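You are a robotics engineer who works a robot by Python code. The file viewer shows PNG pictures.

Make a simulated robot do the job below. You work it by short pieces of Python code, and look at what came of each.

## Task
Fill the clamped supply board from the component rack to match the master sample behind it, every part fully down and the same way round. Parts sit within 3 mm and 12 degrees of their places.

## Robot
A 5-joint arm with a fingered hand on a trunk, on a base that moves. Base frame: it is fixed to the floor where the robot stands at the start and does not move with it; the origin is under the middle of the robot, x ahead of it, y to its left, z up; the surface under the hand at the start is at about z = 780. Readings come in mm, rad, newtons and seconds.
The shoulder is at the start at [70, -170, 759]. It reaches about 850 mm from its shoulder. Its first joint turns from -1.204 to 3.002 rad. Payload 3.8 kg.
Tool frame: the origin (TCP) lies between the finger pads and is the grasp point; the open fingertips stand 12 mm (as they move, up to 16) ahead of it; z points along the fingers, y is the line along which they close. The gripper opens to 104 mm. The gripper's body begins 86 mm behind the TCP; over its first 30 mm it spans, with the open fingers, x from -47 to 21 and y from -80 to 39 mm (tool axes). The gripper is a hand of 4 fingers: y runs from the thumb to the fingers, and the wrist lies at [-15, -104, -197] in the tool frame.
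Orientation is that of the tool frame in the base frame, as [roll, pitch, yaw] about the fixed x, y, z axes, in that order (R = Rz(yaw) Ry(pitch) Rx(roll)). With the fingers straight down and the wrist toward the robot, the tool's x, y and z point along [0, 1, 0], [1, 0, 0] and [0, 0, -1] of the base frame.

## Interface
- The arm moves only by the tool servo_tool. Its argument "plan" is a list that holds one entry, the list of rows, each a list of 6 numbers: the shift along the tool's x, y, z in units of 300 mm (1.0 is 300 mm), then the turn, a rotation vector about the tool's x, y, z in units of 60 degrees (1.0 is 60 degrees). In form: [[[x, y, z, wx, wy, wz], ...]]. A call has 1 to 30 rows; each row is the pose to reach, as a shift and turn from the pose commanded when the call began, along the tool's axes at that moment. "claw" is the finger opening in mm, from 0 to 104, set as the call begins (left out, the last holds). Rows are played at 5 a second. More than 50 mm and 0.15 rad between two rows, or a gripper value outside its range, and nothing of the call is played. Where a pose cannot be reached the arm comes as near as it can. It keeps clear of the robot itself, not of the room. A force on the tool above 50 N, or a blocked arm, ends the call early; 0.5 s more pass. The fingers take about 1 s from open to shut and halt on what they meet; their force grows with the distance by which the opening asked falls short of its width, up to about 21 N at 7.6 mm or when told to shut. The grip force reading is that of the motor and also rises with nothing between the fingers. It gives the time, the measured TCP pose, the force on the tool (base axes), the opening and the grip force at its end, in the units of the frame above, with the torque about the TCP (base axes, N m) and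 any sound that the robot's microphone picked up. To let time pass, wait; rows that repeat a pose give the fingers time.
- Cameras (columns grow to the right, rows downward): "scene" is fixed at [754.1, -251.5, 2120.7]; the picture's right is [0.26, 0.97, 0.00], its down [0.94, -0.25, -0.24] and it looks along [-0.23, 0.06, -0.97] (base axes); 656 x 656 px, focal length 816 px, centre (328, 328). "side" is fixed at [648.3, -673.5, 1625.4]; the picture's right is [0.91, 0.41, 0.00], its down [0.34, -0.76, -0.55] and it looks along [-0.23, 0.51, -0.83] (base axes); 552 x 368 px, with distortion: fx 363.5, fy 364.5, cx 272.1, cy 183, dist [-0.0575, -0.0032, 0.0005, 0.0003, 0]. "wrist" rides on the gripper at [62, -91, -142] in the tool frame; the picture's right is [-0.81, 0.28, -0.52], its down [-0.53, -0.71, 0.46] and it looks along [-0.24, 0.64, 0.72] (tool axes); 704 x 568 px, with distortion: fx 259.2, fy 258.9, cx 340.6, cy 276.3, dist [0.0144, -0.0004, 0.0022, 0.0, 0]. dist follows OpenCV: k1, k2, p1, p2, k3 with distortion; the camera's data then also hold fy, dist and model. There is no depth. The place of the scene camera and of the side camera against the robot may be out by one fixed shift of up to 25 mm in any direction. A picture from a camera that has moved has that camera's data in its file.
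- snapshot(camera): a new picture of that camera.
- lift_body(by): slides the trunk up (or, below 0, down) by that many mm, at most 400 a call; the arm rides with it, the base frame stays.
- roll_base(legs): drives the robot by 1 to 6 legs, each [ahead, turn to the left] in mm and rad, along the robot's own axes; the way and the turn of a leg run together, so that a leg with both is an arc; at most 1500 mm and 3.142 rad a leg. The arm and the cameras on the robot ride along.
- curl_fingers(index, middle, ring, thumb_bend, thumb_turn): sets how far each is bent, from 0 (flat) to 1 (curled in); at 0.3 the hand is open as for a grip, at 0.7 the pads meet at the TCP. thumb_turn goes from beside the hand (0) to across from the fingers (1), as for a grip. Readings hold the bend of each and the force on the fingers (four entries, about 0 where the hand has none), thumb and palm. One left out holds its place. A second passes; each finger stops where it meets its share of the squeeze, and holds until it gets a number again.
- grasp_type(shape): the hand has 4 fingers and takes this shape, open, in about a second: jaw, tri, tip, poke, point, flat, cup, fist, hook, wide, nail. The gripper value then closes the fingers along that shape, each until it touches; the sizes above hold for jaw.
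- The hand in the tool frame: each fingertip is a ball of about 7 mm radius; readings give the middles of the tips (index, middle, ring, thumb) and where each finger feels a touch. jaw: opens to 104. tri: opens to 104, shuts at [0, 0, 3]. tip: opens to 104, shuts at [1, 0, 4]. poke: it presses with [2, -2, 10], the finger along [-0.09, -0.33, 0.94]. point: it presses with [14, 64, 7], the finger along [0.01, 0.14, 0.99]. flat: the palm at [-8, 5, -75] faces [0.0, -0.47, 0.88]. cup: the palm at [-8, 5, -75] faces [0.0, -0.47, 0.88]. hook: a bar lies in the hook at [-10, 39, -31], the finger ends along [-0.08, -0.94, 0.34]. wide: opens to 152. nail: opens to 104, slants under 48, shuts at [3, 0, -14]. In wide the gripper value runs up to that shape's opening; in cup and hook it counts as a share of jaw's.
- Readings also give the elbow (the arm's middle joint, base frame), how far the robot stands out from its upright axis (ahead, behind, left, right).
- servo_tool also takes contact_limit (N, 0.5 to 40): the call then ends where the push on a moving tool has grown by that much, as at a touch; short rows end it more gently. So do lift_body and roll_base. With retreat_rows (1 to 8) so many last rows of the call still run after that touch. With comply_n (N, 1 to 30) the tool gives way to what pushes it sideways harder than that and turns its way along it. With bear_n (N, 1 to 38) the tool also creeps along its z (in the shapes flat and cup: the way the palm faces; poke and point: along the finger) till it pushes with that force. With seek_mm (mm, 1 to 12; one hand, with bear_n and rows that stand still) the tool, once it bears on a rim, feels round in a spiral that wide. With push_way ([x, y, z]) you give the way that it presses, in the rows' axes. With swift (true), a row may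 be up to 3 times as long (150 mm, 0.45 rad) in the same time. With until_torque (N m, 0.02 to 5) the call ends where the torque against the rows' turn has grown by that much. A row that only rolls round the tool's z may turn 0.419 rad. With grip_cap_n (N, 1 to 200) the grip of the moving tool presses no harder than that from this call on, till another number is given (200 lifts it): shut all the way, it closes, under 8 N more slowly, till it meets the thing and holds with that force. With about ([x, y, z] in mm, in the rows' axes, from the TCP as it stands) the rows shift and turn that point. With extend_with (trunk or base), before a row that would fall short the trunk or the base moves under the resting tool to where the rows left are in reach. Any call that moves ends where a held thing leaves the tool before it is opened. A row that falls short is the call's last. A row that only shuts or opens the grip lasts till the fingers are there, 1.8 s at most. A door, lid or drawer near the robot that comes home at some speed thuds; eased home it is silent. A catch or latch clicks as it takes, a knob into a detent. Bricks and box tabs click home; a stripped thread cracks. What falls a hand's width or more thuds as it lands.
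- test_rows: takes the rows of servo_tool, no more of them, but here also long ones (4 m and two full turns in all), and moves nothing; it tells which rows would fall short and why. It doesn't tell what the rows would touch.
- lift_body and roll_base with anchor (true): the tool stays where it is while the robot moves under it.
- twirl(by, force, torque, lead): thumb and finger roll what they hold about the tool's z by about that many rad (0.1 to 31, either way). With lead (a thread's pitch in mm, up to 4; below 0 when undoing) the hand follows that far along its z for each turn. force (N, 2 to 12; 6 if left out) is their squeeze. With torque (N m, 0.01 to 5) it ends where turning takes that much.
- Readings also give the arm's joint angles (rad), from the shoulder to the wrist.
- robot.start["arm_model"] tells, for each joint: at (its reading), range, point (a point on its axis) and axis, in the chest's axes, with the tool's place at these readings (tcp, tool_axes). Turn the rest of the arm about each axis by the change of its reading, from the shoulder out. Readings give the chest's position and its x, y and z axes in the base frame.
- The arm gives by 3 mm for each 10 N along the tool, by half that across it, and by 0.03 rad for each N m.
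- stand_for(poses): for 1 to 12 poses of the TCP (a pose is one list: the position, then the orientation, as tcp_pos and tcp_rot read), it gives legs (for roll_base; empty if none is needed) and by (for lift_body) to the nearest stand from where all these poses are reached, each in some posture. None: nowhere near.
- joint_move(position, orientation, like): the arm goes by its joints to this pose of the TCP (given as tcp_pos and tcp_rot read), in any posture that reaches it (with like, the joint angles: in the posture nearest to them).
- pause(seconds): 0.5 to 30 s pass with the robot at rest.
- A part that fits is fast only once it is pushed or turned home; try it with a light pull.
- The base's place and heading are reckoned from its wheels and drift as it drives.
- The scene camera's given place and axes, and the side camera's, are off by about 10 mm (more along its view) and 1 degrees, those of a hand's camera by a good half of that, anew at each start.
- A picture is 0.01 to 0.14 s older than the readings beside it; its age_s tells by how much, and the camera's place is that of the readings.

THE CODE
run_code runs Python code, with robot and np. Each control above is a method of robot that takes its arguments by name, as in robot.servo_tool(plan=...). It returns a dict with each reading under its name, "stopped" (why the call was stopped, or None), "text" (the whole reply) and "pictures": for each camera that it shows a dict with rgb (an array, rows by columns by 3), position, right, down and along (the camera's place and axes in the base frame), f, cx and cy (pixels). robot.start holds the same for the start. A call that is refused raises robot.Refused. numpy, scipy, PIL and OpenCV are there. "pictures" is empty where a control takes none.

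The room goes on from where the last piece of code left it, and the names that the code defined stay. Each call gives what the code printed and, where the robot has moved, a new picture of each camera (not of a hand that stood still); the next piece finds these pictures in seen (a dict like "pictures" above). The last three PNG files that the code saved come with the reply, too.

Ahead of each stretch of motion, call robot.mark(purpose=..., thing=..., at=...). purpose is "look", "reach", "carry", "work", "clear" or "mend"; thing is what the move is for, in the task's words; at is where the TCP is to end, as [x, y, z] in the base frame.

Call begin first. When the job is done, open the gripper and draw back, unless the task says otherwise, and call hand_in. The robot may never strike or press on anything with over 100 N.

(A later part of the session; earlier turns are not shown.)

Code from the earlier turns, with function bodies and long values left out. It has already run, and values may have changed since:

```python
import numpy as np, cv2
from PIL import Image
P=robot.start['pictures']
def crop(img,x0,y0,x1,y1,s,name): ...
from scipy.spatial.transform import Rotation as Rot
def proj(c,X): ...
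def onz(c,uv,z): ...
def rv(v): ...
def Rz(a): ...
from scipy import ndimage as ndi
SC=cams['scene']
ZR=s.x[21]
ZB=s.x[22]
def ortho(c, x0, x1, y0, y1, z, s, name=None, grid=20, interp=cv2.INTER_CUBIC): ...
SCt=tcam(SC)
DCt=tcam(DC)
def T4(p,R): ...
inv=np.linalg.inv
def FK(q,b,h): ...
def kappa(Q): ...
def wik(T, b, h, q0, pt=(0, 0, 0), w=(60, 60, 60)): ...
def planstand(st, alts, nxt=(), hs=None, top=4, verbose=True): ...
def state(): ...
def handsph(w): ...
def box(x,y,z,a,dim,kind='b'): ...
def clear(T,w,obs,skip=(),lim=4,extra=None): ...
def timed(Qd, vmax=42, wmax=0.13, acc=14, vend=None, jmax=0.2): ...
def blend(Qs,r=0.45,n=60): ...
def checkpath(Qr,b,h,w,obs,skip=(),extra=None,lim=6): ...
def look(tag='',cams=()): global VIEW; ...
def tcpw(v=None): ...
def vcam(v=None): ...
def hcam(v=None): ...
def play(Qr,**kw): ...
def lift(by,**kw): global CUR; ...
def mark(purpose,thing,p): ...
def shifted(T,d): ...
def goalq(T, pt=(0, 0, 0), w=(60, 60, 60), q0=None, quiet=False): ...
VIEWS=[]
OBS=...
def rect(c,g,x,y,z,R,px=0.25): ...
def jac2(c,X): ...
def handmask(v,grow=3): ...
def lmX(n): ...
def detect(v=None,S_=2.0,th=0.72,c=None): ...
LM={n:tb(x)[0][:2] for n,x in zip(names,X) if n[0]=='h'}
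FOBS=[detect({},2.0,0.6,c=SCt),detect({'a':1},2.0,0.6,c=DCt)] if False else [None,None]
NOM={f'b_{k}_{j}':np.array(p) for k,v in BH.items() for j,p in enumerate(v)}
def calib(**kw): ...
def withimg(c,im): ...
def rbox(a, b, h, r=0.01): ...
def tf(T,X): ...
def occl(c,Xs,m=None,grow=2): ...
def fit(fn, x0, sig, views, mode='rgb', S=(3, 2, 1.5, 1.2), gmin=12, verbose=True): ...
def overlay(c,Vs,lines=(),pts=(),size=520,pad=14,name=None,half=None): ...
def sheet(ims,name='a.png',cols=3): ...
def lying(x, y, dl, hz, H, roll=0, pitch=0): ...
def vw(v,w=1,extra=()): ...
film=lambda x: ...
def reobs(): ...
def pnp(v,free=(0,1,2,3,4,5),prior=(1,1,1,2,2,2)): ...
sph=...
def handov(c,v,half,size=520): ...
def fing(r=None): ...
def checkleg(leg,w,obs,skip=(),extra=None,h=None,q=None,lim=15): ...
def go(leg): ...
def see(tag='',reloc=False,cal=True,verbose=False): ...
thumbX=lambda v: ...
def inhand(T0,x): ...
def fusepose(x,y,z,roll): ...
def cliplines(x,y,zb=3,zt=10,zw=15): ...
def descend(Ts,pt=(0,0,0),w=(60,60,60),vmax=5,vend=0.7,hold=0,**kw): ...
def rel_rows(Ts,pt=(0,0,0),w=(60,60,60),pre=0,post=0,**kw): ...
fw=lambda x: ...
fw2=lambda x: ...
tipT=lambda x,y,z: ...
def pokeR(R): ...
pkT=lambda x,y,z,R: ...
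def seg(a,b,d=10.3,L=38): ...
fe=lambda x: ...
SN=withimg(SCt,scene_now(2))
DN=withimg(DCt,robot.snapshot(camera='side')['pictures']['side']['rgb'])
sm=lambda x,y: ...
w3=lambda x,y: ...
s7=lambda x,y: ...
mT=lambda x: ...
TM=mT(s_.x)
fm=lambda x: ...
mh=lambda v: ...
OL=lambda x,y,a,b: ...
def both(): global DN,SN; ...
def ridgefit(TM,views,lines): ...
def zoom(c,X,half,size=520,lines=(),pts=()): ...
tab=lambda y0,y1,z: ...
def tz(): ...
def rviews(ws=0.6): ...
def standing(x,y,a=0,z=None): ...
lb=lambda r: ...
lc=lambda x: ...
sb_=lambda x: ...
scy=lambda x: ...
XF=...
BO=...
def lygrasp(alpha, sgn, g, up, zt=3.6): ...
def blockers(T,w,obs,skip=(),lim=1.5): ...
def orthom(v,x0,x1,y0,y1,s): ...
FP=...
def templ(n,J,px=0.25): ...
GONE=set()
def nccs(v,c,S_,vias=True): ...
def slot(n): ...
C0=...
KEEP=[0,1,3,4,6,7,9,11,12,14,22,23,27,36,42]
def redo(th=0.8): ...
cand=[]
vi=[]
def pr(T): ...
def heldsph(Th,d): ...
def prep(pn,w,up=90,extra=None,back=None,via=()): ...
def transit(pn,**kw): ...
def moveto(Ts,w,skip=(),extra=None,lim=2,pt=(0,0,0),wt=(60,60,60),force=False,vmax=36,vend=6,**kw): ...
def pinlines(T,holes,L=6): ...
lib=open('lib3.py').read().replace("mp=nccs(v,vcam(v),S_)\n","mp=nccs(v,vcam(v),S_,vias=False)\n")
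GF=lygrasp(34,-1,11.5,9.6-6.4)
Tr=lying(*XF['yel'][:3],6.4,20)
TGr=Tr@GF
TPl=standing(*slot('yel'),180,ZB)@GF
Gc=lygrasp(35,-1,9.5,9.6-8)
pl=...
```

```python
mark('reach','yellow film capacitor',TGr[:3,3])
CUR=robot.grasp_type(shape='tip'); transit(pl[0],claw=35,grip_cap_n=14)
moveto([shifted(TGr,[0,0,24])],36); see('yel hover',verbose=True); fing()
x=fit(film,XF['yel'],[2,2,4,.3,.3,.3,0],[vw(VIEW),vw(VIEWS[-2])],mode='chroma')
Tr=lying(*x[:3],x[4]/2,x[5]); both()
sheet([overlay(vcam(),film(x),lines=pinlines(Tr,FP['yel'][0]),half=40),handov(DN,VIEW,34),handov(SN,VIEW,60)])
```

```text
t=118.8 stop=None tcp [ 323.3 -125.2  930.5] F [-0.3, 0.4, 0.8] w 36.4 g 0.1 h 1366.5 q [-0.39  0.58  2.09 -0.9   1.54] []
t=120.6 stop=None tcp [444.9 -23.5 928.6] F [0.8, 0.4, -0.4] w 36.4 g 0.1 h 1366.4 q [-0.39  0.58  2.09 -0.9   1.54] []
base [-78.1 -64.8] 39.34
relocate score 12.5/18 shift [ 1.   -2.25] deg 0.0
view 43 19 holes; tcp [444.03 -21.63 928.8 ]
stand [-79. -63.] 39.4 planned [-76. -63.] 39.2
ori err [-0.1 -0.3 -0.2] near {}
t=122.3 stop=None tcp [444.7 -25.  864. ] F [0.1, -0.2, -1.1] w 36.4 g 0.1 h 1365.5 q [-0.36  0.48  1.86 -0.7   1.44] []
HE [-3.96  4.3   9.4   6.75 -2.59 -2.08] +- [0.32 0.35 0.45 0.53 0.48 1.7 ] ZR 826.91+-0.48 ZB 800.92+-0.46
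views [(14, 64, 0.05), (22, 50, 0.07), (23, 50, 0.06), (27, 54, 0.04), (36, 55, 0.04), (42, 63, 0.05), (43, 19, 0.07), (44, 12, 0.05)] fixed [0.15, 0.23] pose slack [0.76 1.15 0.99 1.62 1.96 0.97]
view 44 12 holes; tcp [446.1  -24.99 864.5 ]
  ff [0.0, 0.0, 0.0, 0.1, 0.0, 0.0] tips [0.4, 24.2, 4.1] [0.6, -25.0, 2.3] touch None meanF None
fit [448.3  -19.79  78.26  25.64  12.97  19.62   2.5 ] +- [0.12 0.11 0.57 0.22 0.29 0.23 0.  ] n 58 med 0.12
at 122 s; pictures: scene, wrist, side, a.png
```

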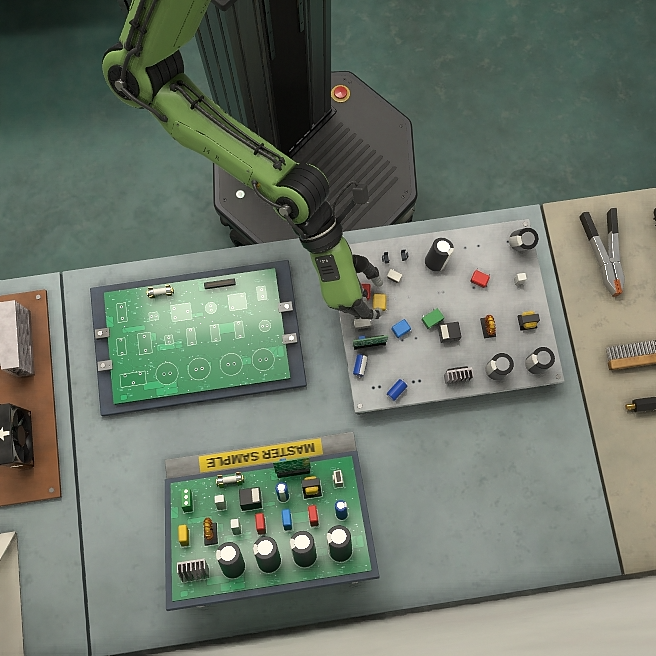

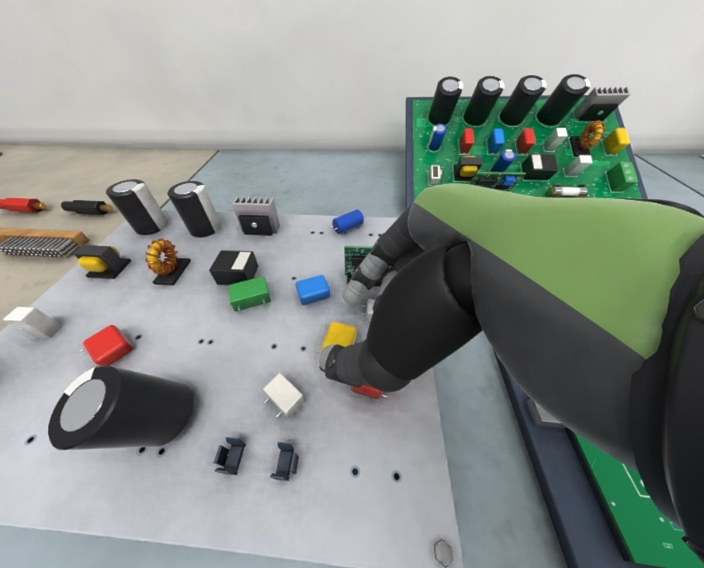

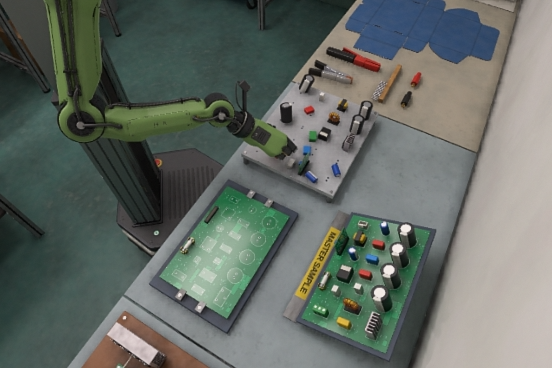

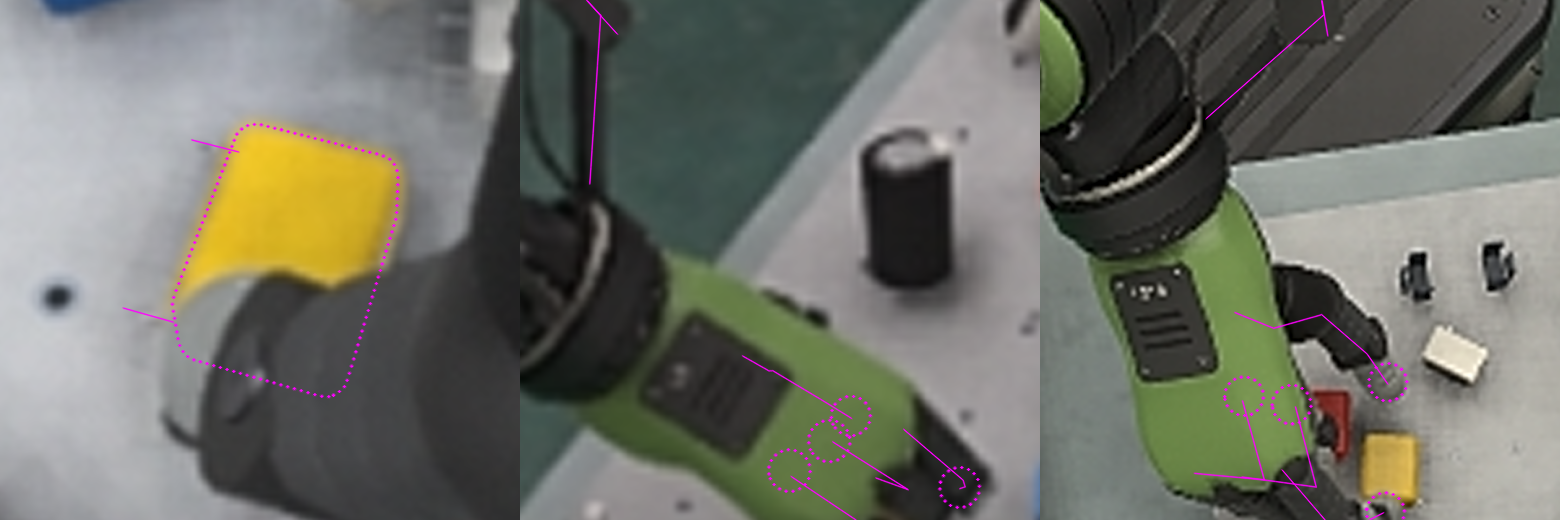

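```python
Tr=lying(448.2,-20.3,79,6.4,20); TGr=Tr@GF
descend([shifted(TGr,[0,0,10]),TGr],pt=(0,0,3.6),vend=1,contact_limit=3.5); see('yel down')
def tipsw(): print('tips',(tf(tcpw(),CUR['fingertips'])[[0,3]]-[0,0,ZR if tcpw()[1,3]>-130 else ZB]).round(1).tolist())
tipsw(); print((inv(Tr)@tcpw()@[0,0,3.6,1]).round(1))
```

```text
goal err [ 0. -0.  0.] deg [0.  0.1 0.1] q [-0.34  0.43  1.77 -0.64  1.4 ]
t=124.4 stop=None tcp [448.5 -23.6 839.1] F [-0.1, -0.7, 0.0] w 36.4 g 0.0 h 1365.5 q [-0.34  0.44  1.77 -0.64  1.4 ] []
  ff [0.0, 0.0, 0.1, 0.0, 0.0, 0.1] tips [0.4, 24.2, 4.1] [0.6, -25.0, 2.3] touch None meanF None
view 45 12 holes; tcp [447.75 -24.67 839.33]
tips [[472.0, -26.6, 9.2], [423.5, -18.2, 10.8]]
[-0.4 -3.  12.4  1. ]
at 124 s; pictures: scene, wrist, side
```

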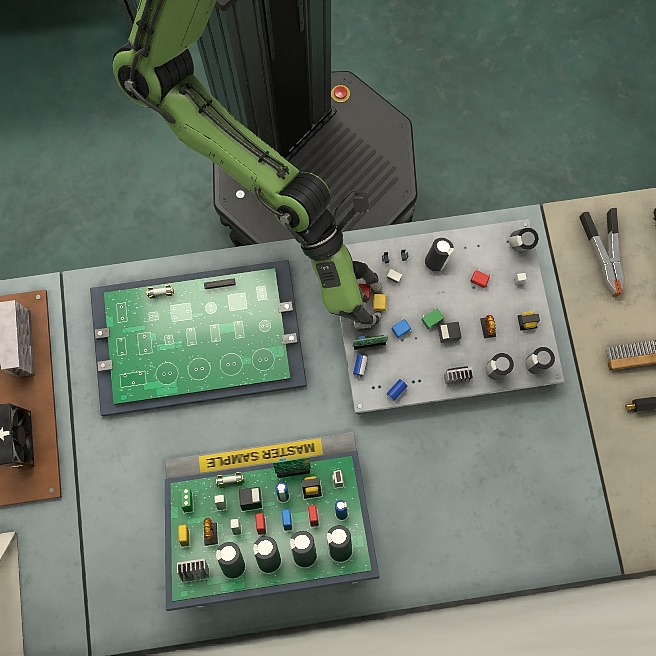

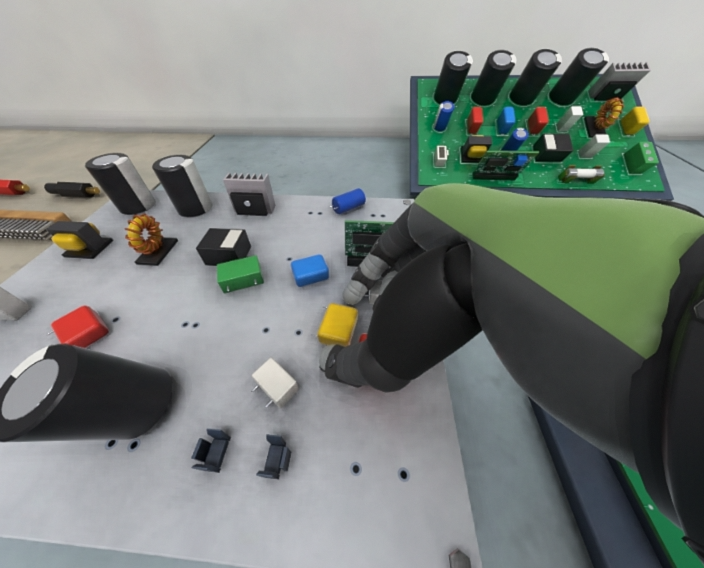

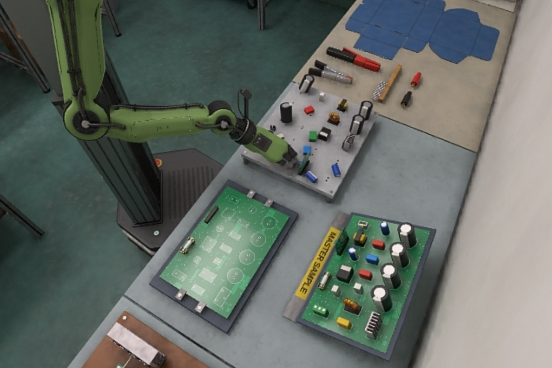

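```python
def fingmask(v,c=None,tool=False):
    tp=v['tips']; T=np.eye(4) if tool else tcpw(v); c=c or (hcam(v) if tool else vcam(v)); t=tp[3]
    Xs=[np.r_[t+8.3*sph,t+[0,-7,-16]+10.5*sph],np.r_[t+[0,-7,-16]+10.5*sph,t+[0,-16,-44]+14*sph],np.r_[t+[0,-16,-44]+14*sph,np.array([0,-22,-80])+19*sph]]
    return occl(c,[tf(T,X) for X in Xs],grow=1)
def grip(dz=0,cap=12,rows=3):
    Qr=rel_rows([shifted(tcpw(),[0,0,dz])],post=rows-1,vmax=2) if dz else np.repeat(state()[None,4:],rows,0)
    play(Qr,claw=0,grip_cap_n=cap); fing()
grip(-0.8); see('yel held'); tipsw()
x=fit(film,[448.2,-20.3,79,25.7,12.8,19.7,2.5],[2,2,4,0,0,0,0],[(vcam(),fingmask(VIEW),1)],mode='chroma')
Tr=lying(*x[:3],6.4,19.7); TH_=inv(tcpw())@Tr; print('touch in part',[tf(inv(TH_),t).round(1) for t in CUR['touch'] if t])
im=overlay(vcam(),film(x),lines=pinlines(Tr,FP['yel'][0]),half=36,size=600); Image.fromarray(im).save('a.png')
```

```text
t=125.9 stop=None tcp [446.9 -24.6 838.9] F [0.2, 0.2, 1.0] w 23.2 g 5.6 h 1365.5 q [-0.34  0.43  1.76 -0.64  1.4 ] []
  ff [3.6, 0.1, 0.0, 0.0, 4.1, 0.0] tips [-0.1, 18.3, 3.1] [0.9, -20.1, 3.4] touch [[-0.4, 13.4, 3.8], None, None, [0.1, -14.4, 3.2]] meanF [0.0, -0.35, 0.32]
view 46 12 holes; tcp [446.89 -24.09 838.9 ]
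tips [[465.2, -25.9, 9.2], [427.6, -17.7, 9.5]]
fit [447.84 -19.18  78.55  25.7   12.8   19.7    2.5 ] +- [0.07 0.04 0.37 0.   0.   0.   0.  ] n 59 med 0.11
touch in part [array([[-13.4,  -2.1,  12.9]]), array([[14.4, -2.8, 13.2]])]
at 126 s; pictures: scene, wrist, side, a.png
```

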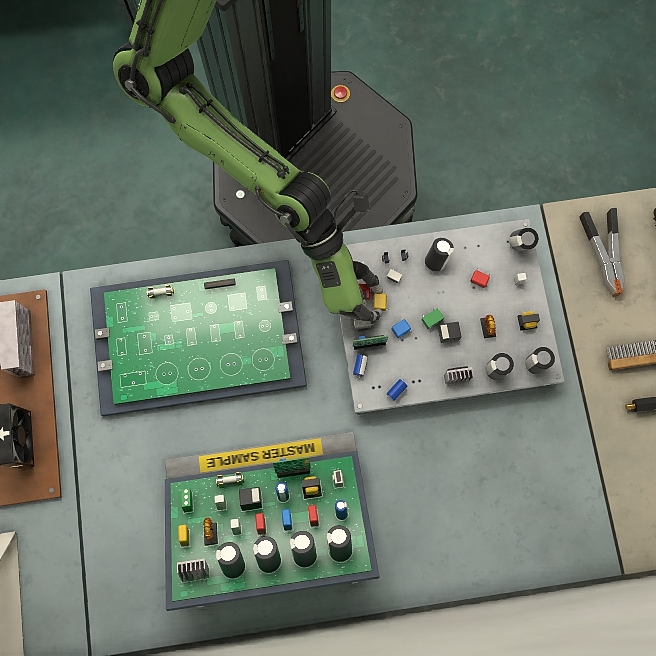

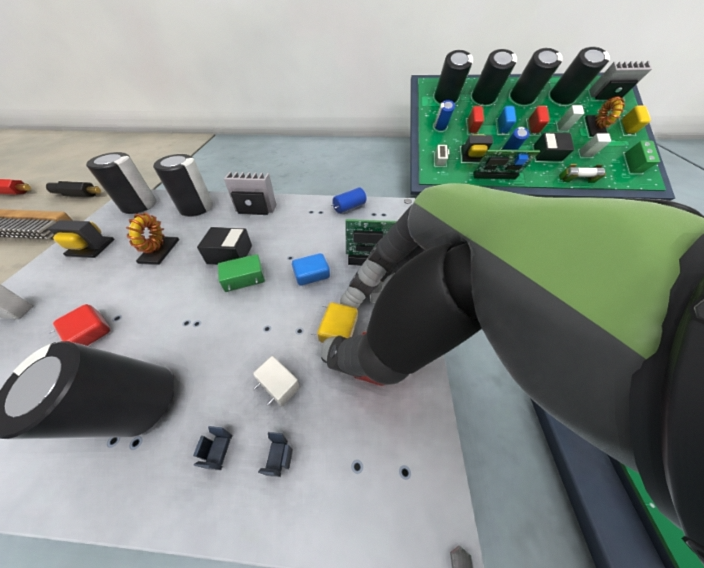

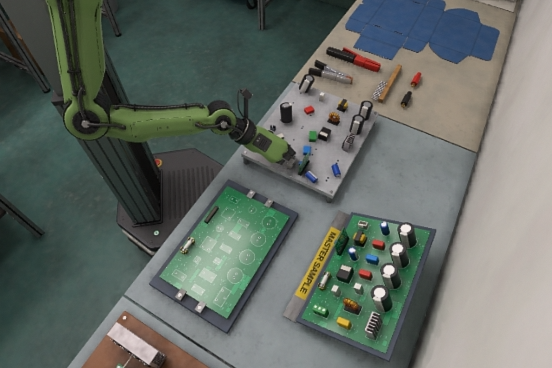

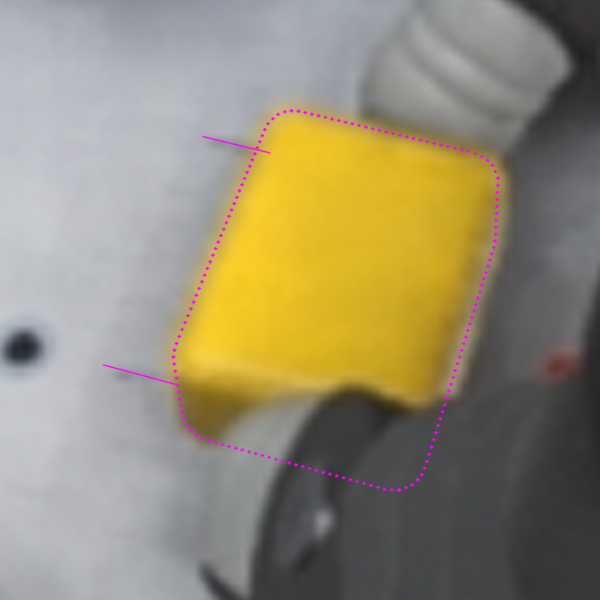

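```python
OBS.pop('yel',None); HS_=heldsph(TH_,(26,13,20))
TPl=standing(*slot('yel'),180,ZB)@inv(TH_)
pl=planstand(state(),[pr(TPl)],[[pr(lying(*XF['conn'][:3],8,16)@Gc)],[pr(standing(*slot('conn'),180,ZB)@Gc)]],top=5)
print(prep(pl[0],26,up=75,extra=HS_,back=[0,0,45])); print(clear(TPl,26,OBS,lim=12))
```

```text
c=10.82 alt0 leg -149,52.6 base -140,-196,92 h 1406 q [-0.83  0.62  0.85 -0.98  1.49] k 1.8 kz 1.7 e 0.00
c=11.25 alt0 leg -111,62.4 base -116,-165,102 h 1406 q [-0.9   0.47  0.69 -0.81  1.62] k 1.6 kz 1.3 e 0.00
c=11.32 alt0 leg -146,38.1 base -155,-187,78 h 1366 q [-0.85  0.81  1.17 -1.18  1.37] k 2.1 kz 2.0 e 0.00
c=13.27 alt0 leg -94,15.8 base -144,-134,55 h 1286 q [-0.84  1.09  1.58 -1.38  1.21] k 2.6 kz 2.5 e 0.00
c=13.87 alt0 leg -62,5.8 base -126,-107,45 h 1246 q [-0.8   1.19  1.74 -1.45  1.13] k 2.9 kz 2.8 e 0.00
rows 22 dh 40 arm path ({('held', 'board'): (-12.6, 5), ('index', 'board'): (-16.3, 6), ('nails', 'board'): (-11.1, 5), ('thumb', 'board'): (2.8, 5), ('held', 'table'): (-23.7, 7), ('nails', 'table'): (-20.0, 7), ('index', 'table'): (-22.5, 8), ('middle', 'socket'): (-6.0, 6), ('thumb', 'table'): (-7.4, 7), ('ring', 'socket'): (1.7, 6), ('middle', 'board'): (1.9, 6), ('index', 'socket'): (-10.6, 7), ('middle', 'table'): (1.4, 9)}, (152, 'socket')) drive ({}, (133, 'socket'), -80) end [ 453. -446.  891.] []
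False
[(np.float64(4.9), 'nails', 'board'), (np.float64(5.5), 'index', 'board'), (np.float64(5.7), 'thumb', 'board'), (np.float64(9.9), 'nails', 'clampc'), (np.float64(10.1), 'nails', 'clampd'), (np.float64(11.9), 'thumb', 'clampd'), (np.float64(12.0), 'index', 'clampc')]
at 126 s; pictures: none, as the robot has not moved
```

```python
lib=open('lib1.py').read().replace("np.abs(B[None,:,2]-A[:,None,2])*1.2","np.abs(B[None,:,2]-A[:,None,2])*2.0"); open('lib1.py','w').write(lib); exec(lib)
lib=open('lib6.py').read()+r'''
def safepath(qa,qb,b,h,w,extra=None,margin=22,n=10):
    us=np.linspace(0,1,n+1); Q=np.array([qa+(qb-qa)*u for u in us]); Fs=[FK(q,b,h) for q in Q]; dz=np.zeros(n+1)
    m0=min([margin]+[c[0] for c in clear(Fs[0],w,OBS,lim=margin,extra=extra)[:1]]); m1=min([margin]+[c[0] for c in clear(Fs[-1],w,OBS,lim=margin,extra=extra)[:1]])
    for k in range(1,n):
        mk_=min(margin,m0+12*k,m1+12*(n-k))
        while dz[k]<300 and clear(shifted(Fs[k],[0,0,dz[k]]),w,OBS,lim=mk_,extra=extra): dz[k]+=6
    if not dz.any(): return [qa,qb]
    env=np.array([max([dz[k]]+[dz[i]+(dz[j]-dz[i])*(k-i)/(j-i) for i in range(k) for j in range(k+1,n+1)]) for k in range(n+1)])
    out=[qa]
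    for k in range(1,n): out.append(wik(shifted(Fs[k],[0,0,env[k]]),b,h,Q[k]+out[-1]-Q[k-1],w=(8,8,8))[0])
    return out+[qb]
def prep(pn,w,up=90,extra=None,back=None):
    st=state(); s2=pn['st']; dh=s2[3]-st[3]; dh=0 if abs(dh)<3 else dh; h1=st[3]+max(dh,0)
    qh,e,a=wik(shifted(pn['T'],[0,0,up]),s2[:3],s2[3],s2[4:],w=(8,8,8))
    qs=[st[4:]]
    if back is not None and back[2]-max(dh,0)>8: qs.append(goalq(shifted(tcpw(),np.array(back)-[0,0,max(dh,0)]),quiet=True,w=(30,30,30)))
    Qr=timed(blend(qs[:-1]+safepath(qs[-1],qh,st[:3],h1,w,extra)),vmax=46,wmax=.14)
    pn.update(dh=dh,Qr=Qr); c1=checkpath(Qr[2:],st[:3],h1,w,OBS,extra=extra,lim=6); c2=checkleg(pn['leg'],w,OBS,extra=extra,h=h1,q=qh,lim=20)
    F=FK(qh,s2[:3],s2[3]); c3=clear(F,w,OBS,lim=15,extra=extra)
    print('rows',len(Qr),'dh',round(dh),'arm path',c1,'min sv',kappa(Qr)[2].min().round(2),'drive',c2,'end',F[:3,3].round(),c3[:3]); return not(c1[0] or c2[0] or c3) and c1[1][0]>15 and c2[1][0]>15 and c2[2]<25
'''
open('lib6.py','w').write(lib); exec(lib)
pl=planstand(state(),[pr(TPl)],[[pr(lying(*XF['conn'][:3],8,16)@Gc)],[pr(standing(*slot('conn'),180,ZB)@Gc)]],top=5)
print(prep(pl[0],26,up=75,extra=HS_,back=[0,0,45]))
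```

```text
c=11.60 alt0 leg -149,52.6 base -140,-196,92 h 1406 q [-0.83  0.62  0.85 -0.98  1.49] k 1.8 kz 1.7 e 0.00
c=12.10 alt0 leg -146,38.1 base -155,-187,78 h 1366 q [-0.85  0.81  1.17 -1.18  1.37] k 2.1 kz 2.0 e 0.00
c=12.20 alt0 leg -111,62.4 base -116,-165,102 h 1406 q [-0.9   0.47  0.69 -0.81  1.62] k 1.6 kz 1.3 e 0.00
c=14.05 alt0 leg -94,15.8 base -144,-134,55 h 1286 q [-0.84  1.09  1.58 -1.38  1.21] k 2.6 kz 2.5 e 0.00
c=14.65 alt0 leg -62,5.8 base -126,-107,45 h 1246 q [-0.8   1.19  1.74 -1.45  1.13] k 2.9 kz 2.8 e 0.00
rows 21 dh 40 arm path ({}, (181, 'rack')) min sv 0.38 drive ({}, (133, 'socket'), -80) end [ 453. -446.  891.] []
True
at 126 s; pictures: none, as the robot has not moved
```

```python
OBS['neighbour']=box(490,-800,780,0,(340,410,105))
ok=prep(pl[0],26,up=75,extra=HS_,back=[0,0,45]); print(ok)
if not ok: ok=prep(pl[0],26,up=110,extra=HS_,back=[0,0,45]); print(ok)
assert ok
mark('carry','yellow film capacitor',TPl[:3,3]); transit(pl[0]); fing()
fvx=rbox(25.7,12.8,19.7,2.5)
def hfit(T0,V,mode='chroma',sig=(.5,.5,.7,2,1.5,1.5),fixed=0.6,piv=(0,0,12)):
    # part pose in the tool; shifts and turns along the part's own axes
    Pv=T4(piv,np.eye(3)); g=lambda x:T0@Pv@T4(x[:3],rv(np.radians(x[3:])))@inv(Pv); Tw=tcpw(); vs=[(vcam(),fingmask(VIEW),1)]
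    if fixed:
        both(); tp=VIEW['tips']; hs=handsph(tp[0,1]-tp[3,1]-14); Xs=[tf(Tw,s_[:3]+(s_[3]+1)*sph[::3]) for k in('index','thumb','middle','ring','palm') for s_ in hs[k][::2]]
        for c in(SN,DN):
            d0=np.linalg.norm((Tw@T0)[:3,3]-c['position']); vs.append((c,occl(c,[X for X in Xs if np.linalg.norm(X.mean(0)-c['position'])<d0+2],grow=0),fixed))
    Vs=V if isinstance(V,list) else [V]
    x=fit(lambda x:[tf(Tw@g(x),v) for v in Vs],np.zeros(6),sig,vs,mode=mode,S=(2.5,1.5,1.2)); return g(x)
def show3(Tp,V,holes,extra=(),half=36,name='a.png'):
    Vs=[tf(Tp,v) for v in (V if isinstance(V,list) else [V])]; L=pinlines(Tp,holes)
    sheet([overlay(vcam(),Vs,lines=L,pts=extra,half=half,size=460),overlay(SN,Vs,half=int(half*.45),size=460),overlay(DN,Vs,half=int(half*.35),size=460)],name)
TH1=hfit(TH_,fvx); show3(tcpw()@TH1,fvx,FP['yel'][0])
```

```text
rows 21 dh 40 arm path ({}, (181, 'rack')) min sv 0.38 drive ({('index', 'neighbour'): -1.5, ('nails', 'neighbour'): -1.6, ('held', 'neighbour'): -7.6, ('thumb', 'neighbour'): 9.4}, (133, 'socket'), -80) end [ 453. -446.  891.] []
False
rows 21 dh 40 arm path ({}, (182, 'rack')) min sv 0.37 drive ({}, (135, 'socket'), -80) end [ 453. -446.  926.] []
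True
t=126.9 stop=None tcp [446.9 -25.  879.1] F [-0.5, -0.1, -0.1] w 23.6 g 5.8 h 1407.0 q [-0.34  0.44  1.77 -0.64  1.4 ] []
t=131.6 stop=None tcp [  79.9 -685.1  923.8] F [0.8, -0.3, -0.3] w 23.7 g 5.6 h 1407.0 q [-1.12  0.72  1.32 -1.45  1.62] []
t=134.4 stop=None tcp [ 449.3 -454.3  922.6] F [-0.4, 0.1, 0.6] w 23.7 g 5.1 h 1404.9 q [-1.12  0.72  1.32 -1.45  1.62] []
base [-136.7 -196.5] 91.29
pose still settling [2.809 1.393 0.828]
relocate score 10.5/14 shift [ -4.25 -12.5 ] deg -1.75
view 47 33 holes; tcp [ 456.68 -439.67  923.54]
stand [-140. -202.] 93.1 planned [-140. -196.] 92.0
  ff [5.0, 0.0, 0.1, 0.0, 5.0, 0.1] tips [-0.1, 18.3, 3.1] [0.4, -18.8, 3.0] touch [[0.0, 14.5, 4.4], None, None, [-0.3, -12.6, 2.9]] meanF None
fit [-0.2   0.33  0.    0.65  2.19 -0.9 ] +- [0.16 0.2  0.08 1.06 0.51 1.11] n 102 med 0.13
at 134 s; pictures: scene, wrist, side, a.png
```

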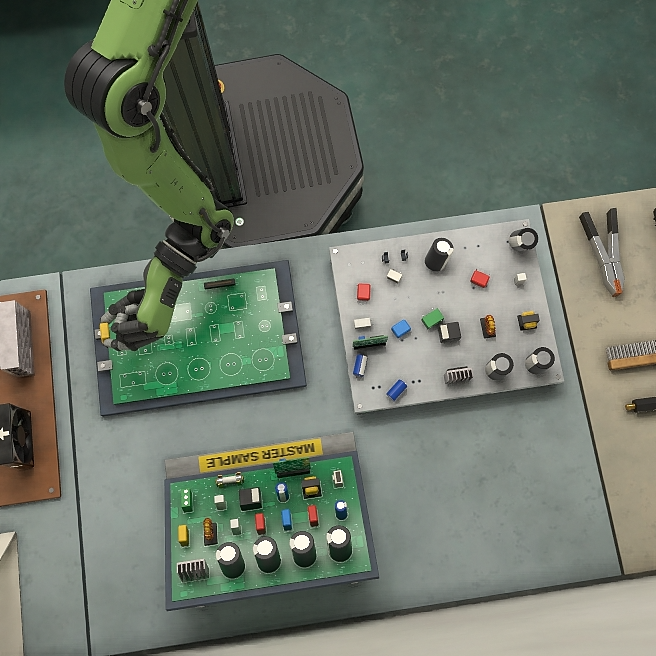

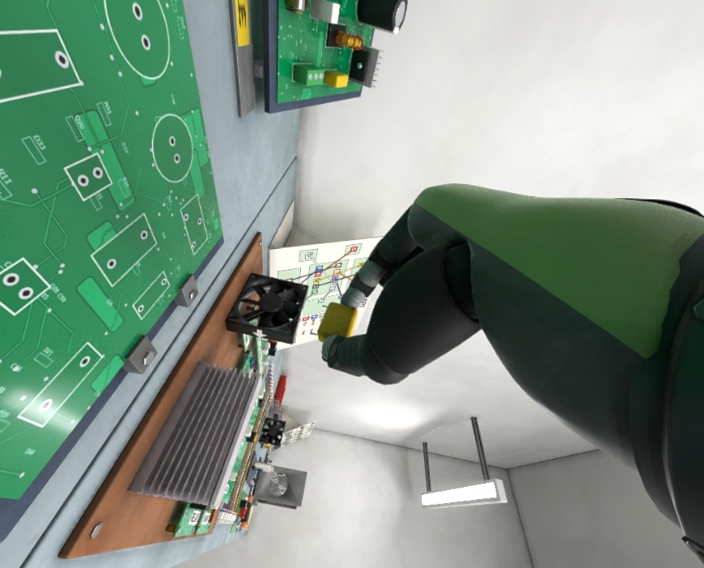

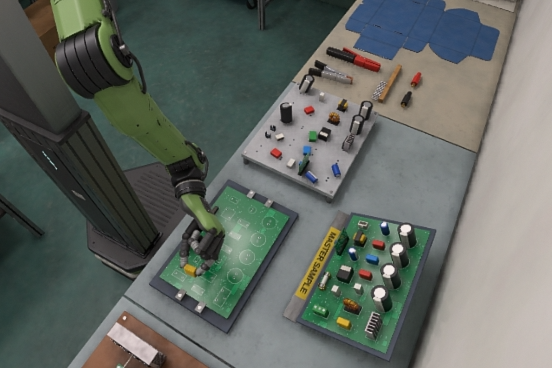

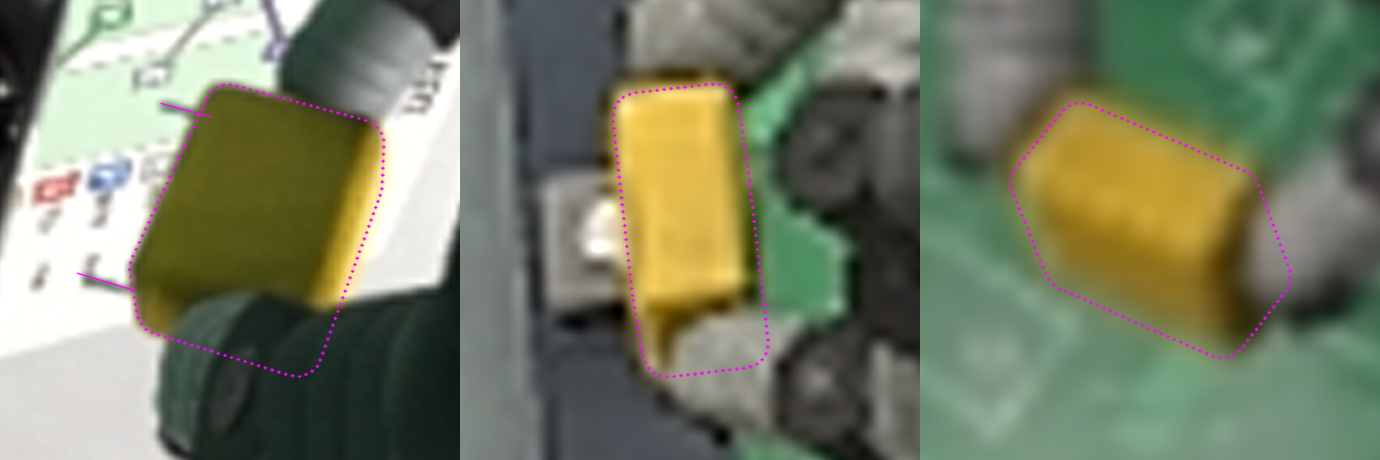

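```python
def target(n,ang,Th,z=0,d=(0,0)): return standing(*(slot(n)+d),ang,ZB+z)@inv(Th)
def pinerr(n,ang,Th,L=5.5,holes=None):
    Tp=tcpw()@Th; hs=np.array(holes or FP[n][0],float); loc=tf(standing(0,0,-ang,0),np.c_[hs,np.zeros(len(hs))]); loc[:,2]=-L
    e=tf(Tp,loc)-np.c_[hs+slot(n),np.full(len(hs),ZB)]; a=np.degrees(Rot.from_matrix(Tp[:3,:3]@Rz(np.radians(-ang))).as_rotvec())
    print('pin tips vs holes',e.round(2).tolist(),'tilt/yaw',a.round(1)); return e
def holesX(n): return np.c_[np.array(FP[n][0])+slot(n),np.full(len(FP[n][0]),ZB)]
TH_=TH1; PP=tf(TH_,[0,0,-5.5])[0]
moveto([target('yel',180,TH_,40),target('yel',180,TH_,11)],26,extra=HS_,pt=PP,vend=3); see('yel over holes',verbose=True)
TH_=hfit(TH_,fvx); pinerr('yel',180,TH_); show3(tcpw()@TH_,fvx,FP['yel'][0],holesX('yel'))
```

```text
ori err [-0.3 -1.5  1.7] near {}
t=136.5 stop=None tcp [ 450.  -446.2  825.4] F [0.3, 1.7, -0.1] w 22.7 g 5.4 h 1404.9 q [-0.92  0.62  0.96 -1.    1.52] []
HE [-4.16  4.35  9.58  6.75 -2.63 -2.83] +- [0.21 0.3  0.35 0.4  0.38 0.77] ZR 826.83+-0.36 ZB 800.75+-0.33
views [(36, 55, 0.04), (42, 63, 0.06), (43, 19, 0.08), (44, 12, 0.04), (45, 12, 0.06), (46, 12, 0.07), (47, 33, 0.08), (48, 38, 0.14)] fixed [0.14, 0.24] pose slack [0.76 1.23 1.03 1.71 1.99 0.99]
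view 48 38 holes; tcp [ 451.87 -444.2   825.84]
fit [ 0.24  0.31  0.85  0.1  -1.14  0.44] +- [0.16 0.22 0.08 0.94 0.47 1.14] n 97 med 0.11
pin tips vs holes [[-0.94, 1.07, 5.6], [-0.93, 0.24, 5.48]] tilt/yaw [-0.4 -0.3  2.1]
at 137 s; pictures: scene, wrist, side, a.png
```

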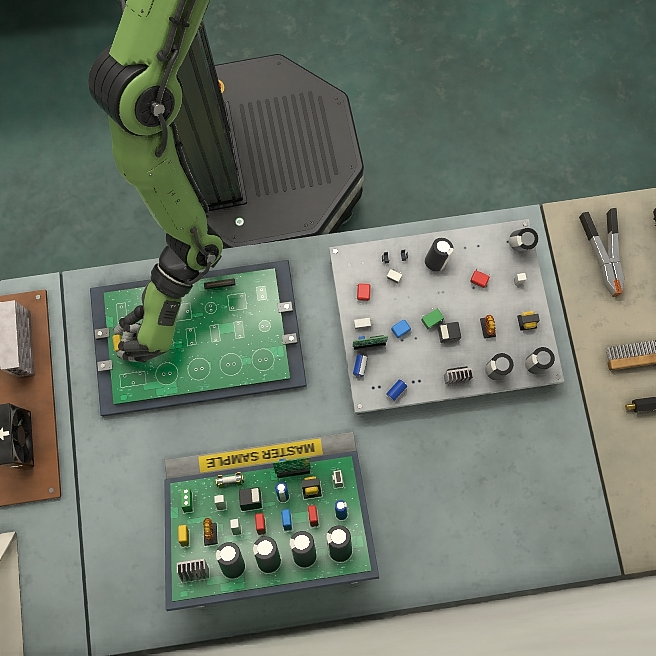

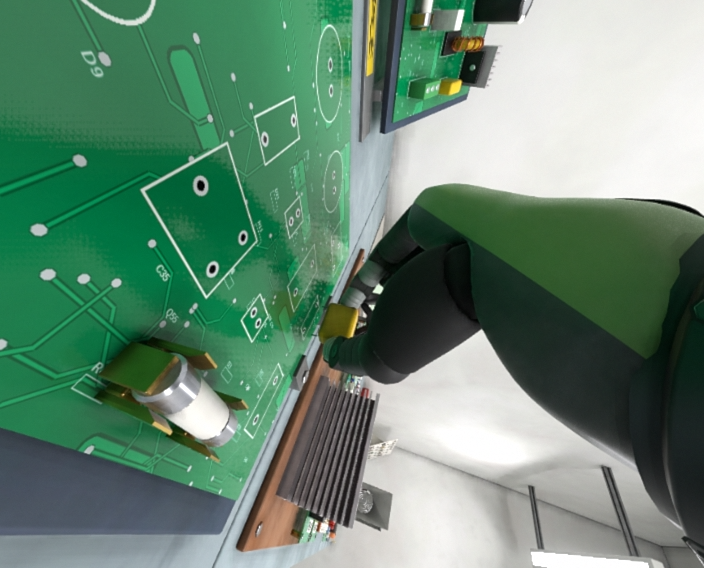

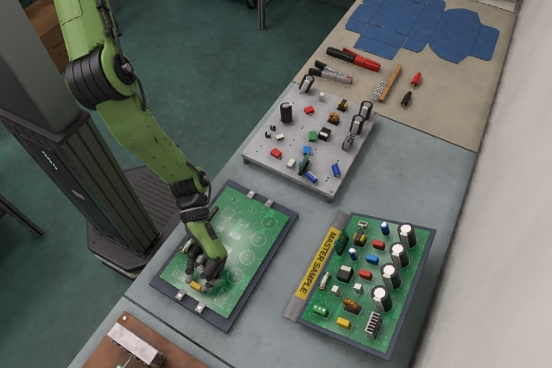

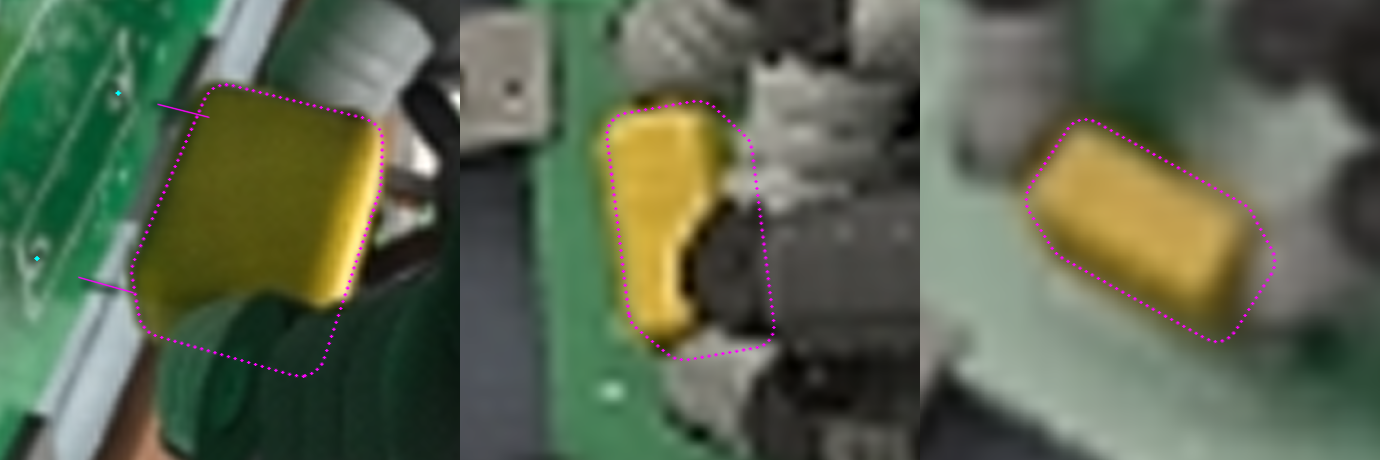

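```python
PP=tf(TH_,[0,0,-5.5])[0]; WI=(60,40,90)
descend([target('yel',180,TH_,7.5),target('yel',180,TH_,6.2)],pt=PP,w=WI,vmax=2,vend=.7,hold=1); see('yel pins'); e=pinerr('yel',180,TH_)
d=-e[:,:2].mean(0); print(d)
```

```text
goal err [-0. -0. -0.] deg [-0.2 -1.7  0.4] q [-0.88  0.62  0.91 -1.    1.53]
t=138.0 stop=None tcp [ 451.4 -448.1  821.2] F [0.3, -0.1, -0.6] w 23.3 g 5.2 h 1404.9 q [-0.88  0.62  0.91 -1.    1.53] []
  ff [5.3, 0.0, 0.0, 0.0, 5.2, 0.1] tips [-0.1, 18.3, 3.1] [1.3, -18.4, 3.1] touch [[0.8, 13.2, 4.5], None, None, [0.1, -14.4, 3.2]] meanF None
view 49 35 holes; tcp [ 452.68 -445.61  821.6 ]
pin tips vs holes [[0.1, -0.66, 1.58], [0.11, -0.84, 0.98]] tilt/yaw [-0.3 -1.5  0.5]
[-0.107  0.748]
at 138 s; pictures: scene, wrist, side
```

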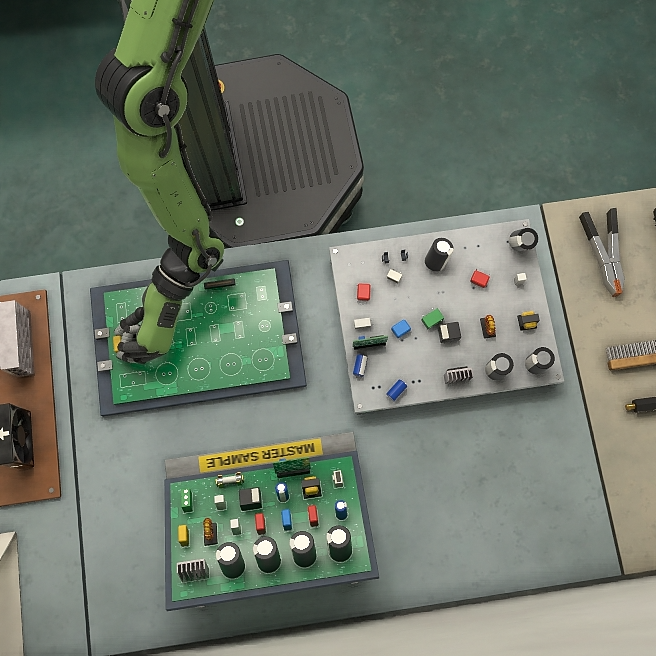

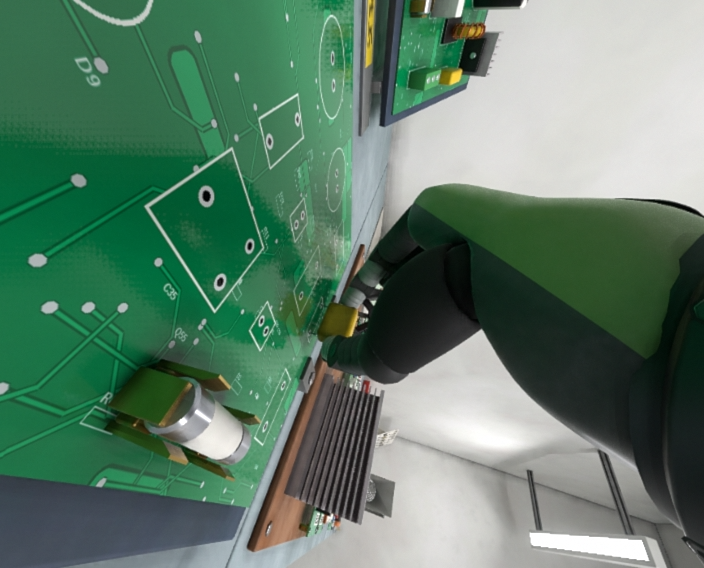

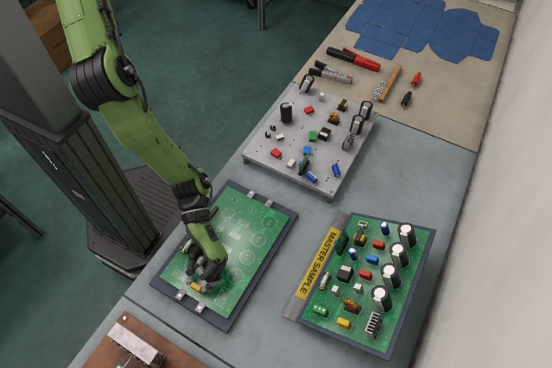

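```python
mark('work','yellow film capacitor',target('yel',180,TH_)[:3,3])
def insert(n,ang,Th,z0=6.3,z1=-1.0,d=(0,0),lim=3,w=(60,40,90),L=5.5,v=1.0):
    PP=tf(Th,[0,0,-L])[0]; st=state()
    qa=goalq(target(n,ang,Th,z0,d),pt=PP,w=w,quiet=True); qb=goalq(target(n,ang,Th,z1,d),pt=PP,w=w,q0=qa,quiet=True)
    Qr=np.r_[timed(blend([st[4:],qa]),vmax=2,acc=3),timed(blend([qa,qb]),vmax=v,acc=3),qb[None]]
    play(Qr,contact_limit=lim); fing()
insert('yel',180,TH_,z0=6.5); see('yel inserted'); pinerr('yel',180,TH_); T2=hfit(TH_,fvx,sig=(.5,.5,1.5,4,2,2)); pinerr('yel',180,T2); show3(tcpw()@T2,fvx,FP['yel'][0],holesX('yel'))
```

```text
t=140.5 stop=stopped in row 10: the force on the tool changed by as much as was asked; the commanded pose now lies on the row's line, as far along as the tool got tcp [ 450.8 -444.7  815.1] F [0.2, -0.4, 2.5] w 21.4 g 7.6 h 1405.3 q [-0.86  0.61  0.87 -0.98  1.52] [('stopped in row 10', "the force on the tool changed by as much as was asked; the commanded pose now lies on the row's line, as far along as the tool got")]
  ff [6.6, 0.1, 0.0, 0.1, 6.4, 0.0] tips [-0.1, 18.3, 3.1] [-0.3, -18.6, 2.9] touch [[0.0, 13.8, 3.5], None, None, [-1.0, -12.6, 3.0]] meanF None
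view 50 30 holes; tcp [ 452.48 -444.58  815.46]
pin tips vs holes [[-0.25, 0.45, -4.52], [-0.25, 0.38, -4.97]] tilt/yaw [-0.  -1.1  0.2]
fit [-0.22  0.24  0.28 -2.94  0.06  0.06] +- [0.18 0.21 0.13 1.24 0.78 1.38] n 82 med 0.09
pin tips vs holes [[-0.03, 1.12, -4.2], [-0.02, 1.03, -4.67]] tilt/yaw [ 2.9 -1.2  0.3]
at 141 s; pictures: scene, wrist, side, a.png
```

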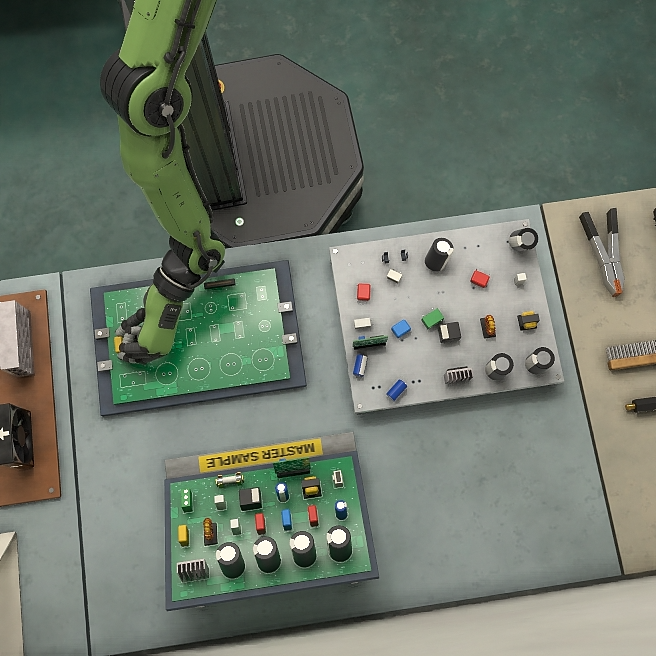

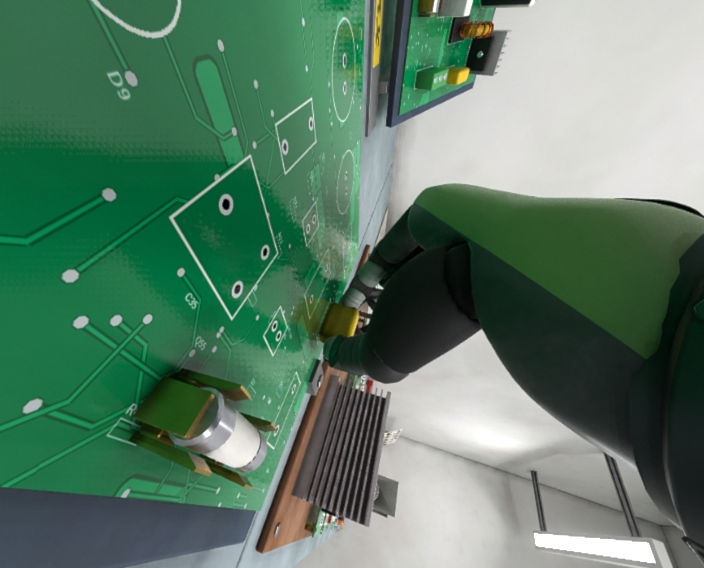

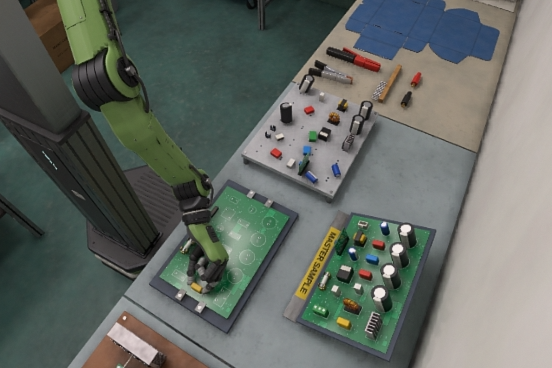

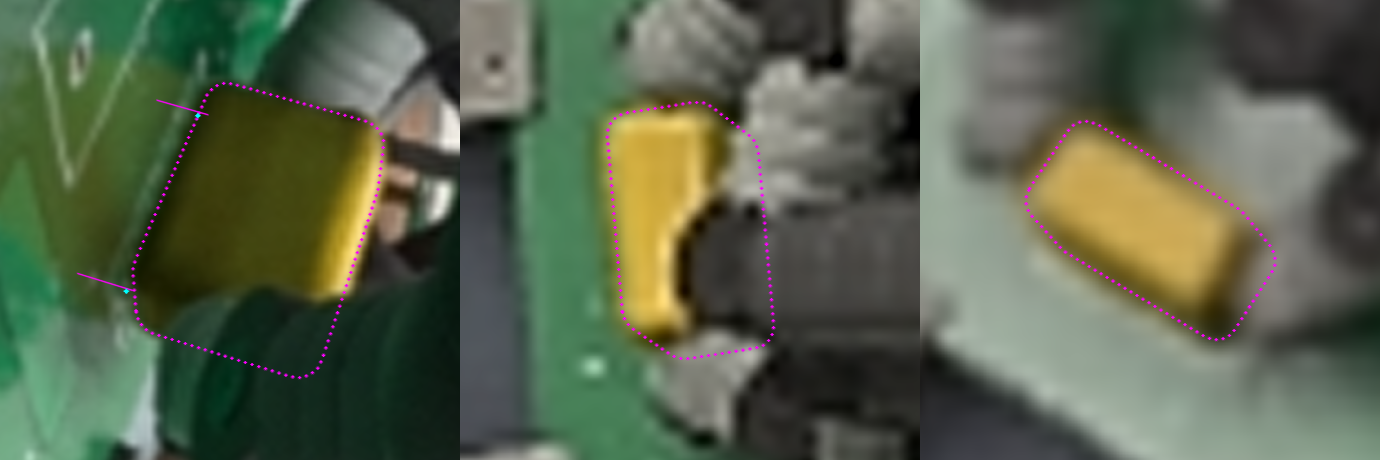

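```python
def push(dz=3,lim=6,w=(60,40,90)):
    st=state(); qb=goalq(shifted(tcpw(),[0,0,-dz]),w=w,quiet=True); play(np.r_[timed(blend([st[4:],qb]),vmax=1,acc=3),qb[None]],contact_limit=lim); fing()
push(3.5,7); see('yel pushed'); pinerr('yel',180,TH_); T2=hfit(TH_,fvx,sig=(.5,.5,1.5,4,2,2)); pinerr('yel',180,T2); crop(VIEW['c']['rgb'],295,280,385,360,7,'a.png')
```

```text
t=141.7 stop=None tcp [ 452.5 -445.7  814.1] F [-0.3, 1.3, 8.3] w 21.2 g 12.4 h 1405.1 q [-0.84  0.61  0.85 -0.96  1.5 ] []
  ff [10.8, 0.1, 0.0, 0.0, 11.7, 0.0] tips [-0.3, 16.7, 4.4] [-1.3, -19.1, 4.0] touch [[0.4, 14.3, 4.2], None, None, [-1.6, -14.0, 2.6]] meanF None
view 51 28 holes; tcp [ 452.48 -444.75  814.5 ]
pin tips vs holes [[-0.34, 0.17, -5.46], [-0.33, 0.12, -5.82]] tilt/yaw [-0.3 -0.9  0.1]
fit [-0.26  0.19  1.28 -2.28 -0.38  0.27] +- [0.19 0.22 0.14 1.2  0.87 1.44] n 81 med 0.11
pin tips vs holes [[-0.22, 0.74, -4.24], [-0.22, 0.58, -4.45]] tilt/yaw [ 2.  -0.5  0.4]
at 142 s; pictures: scene, wrist, side, a.png
```

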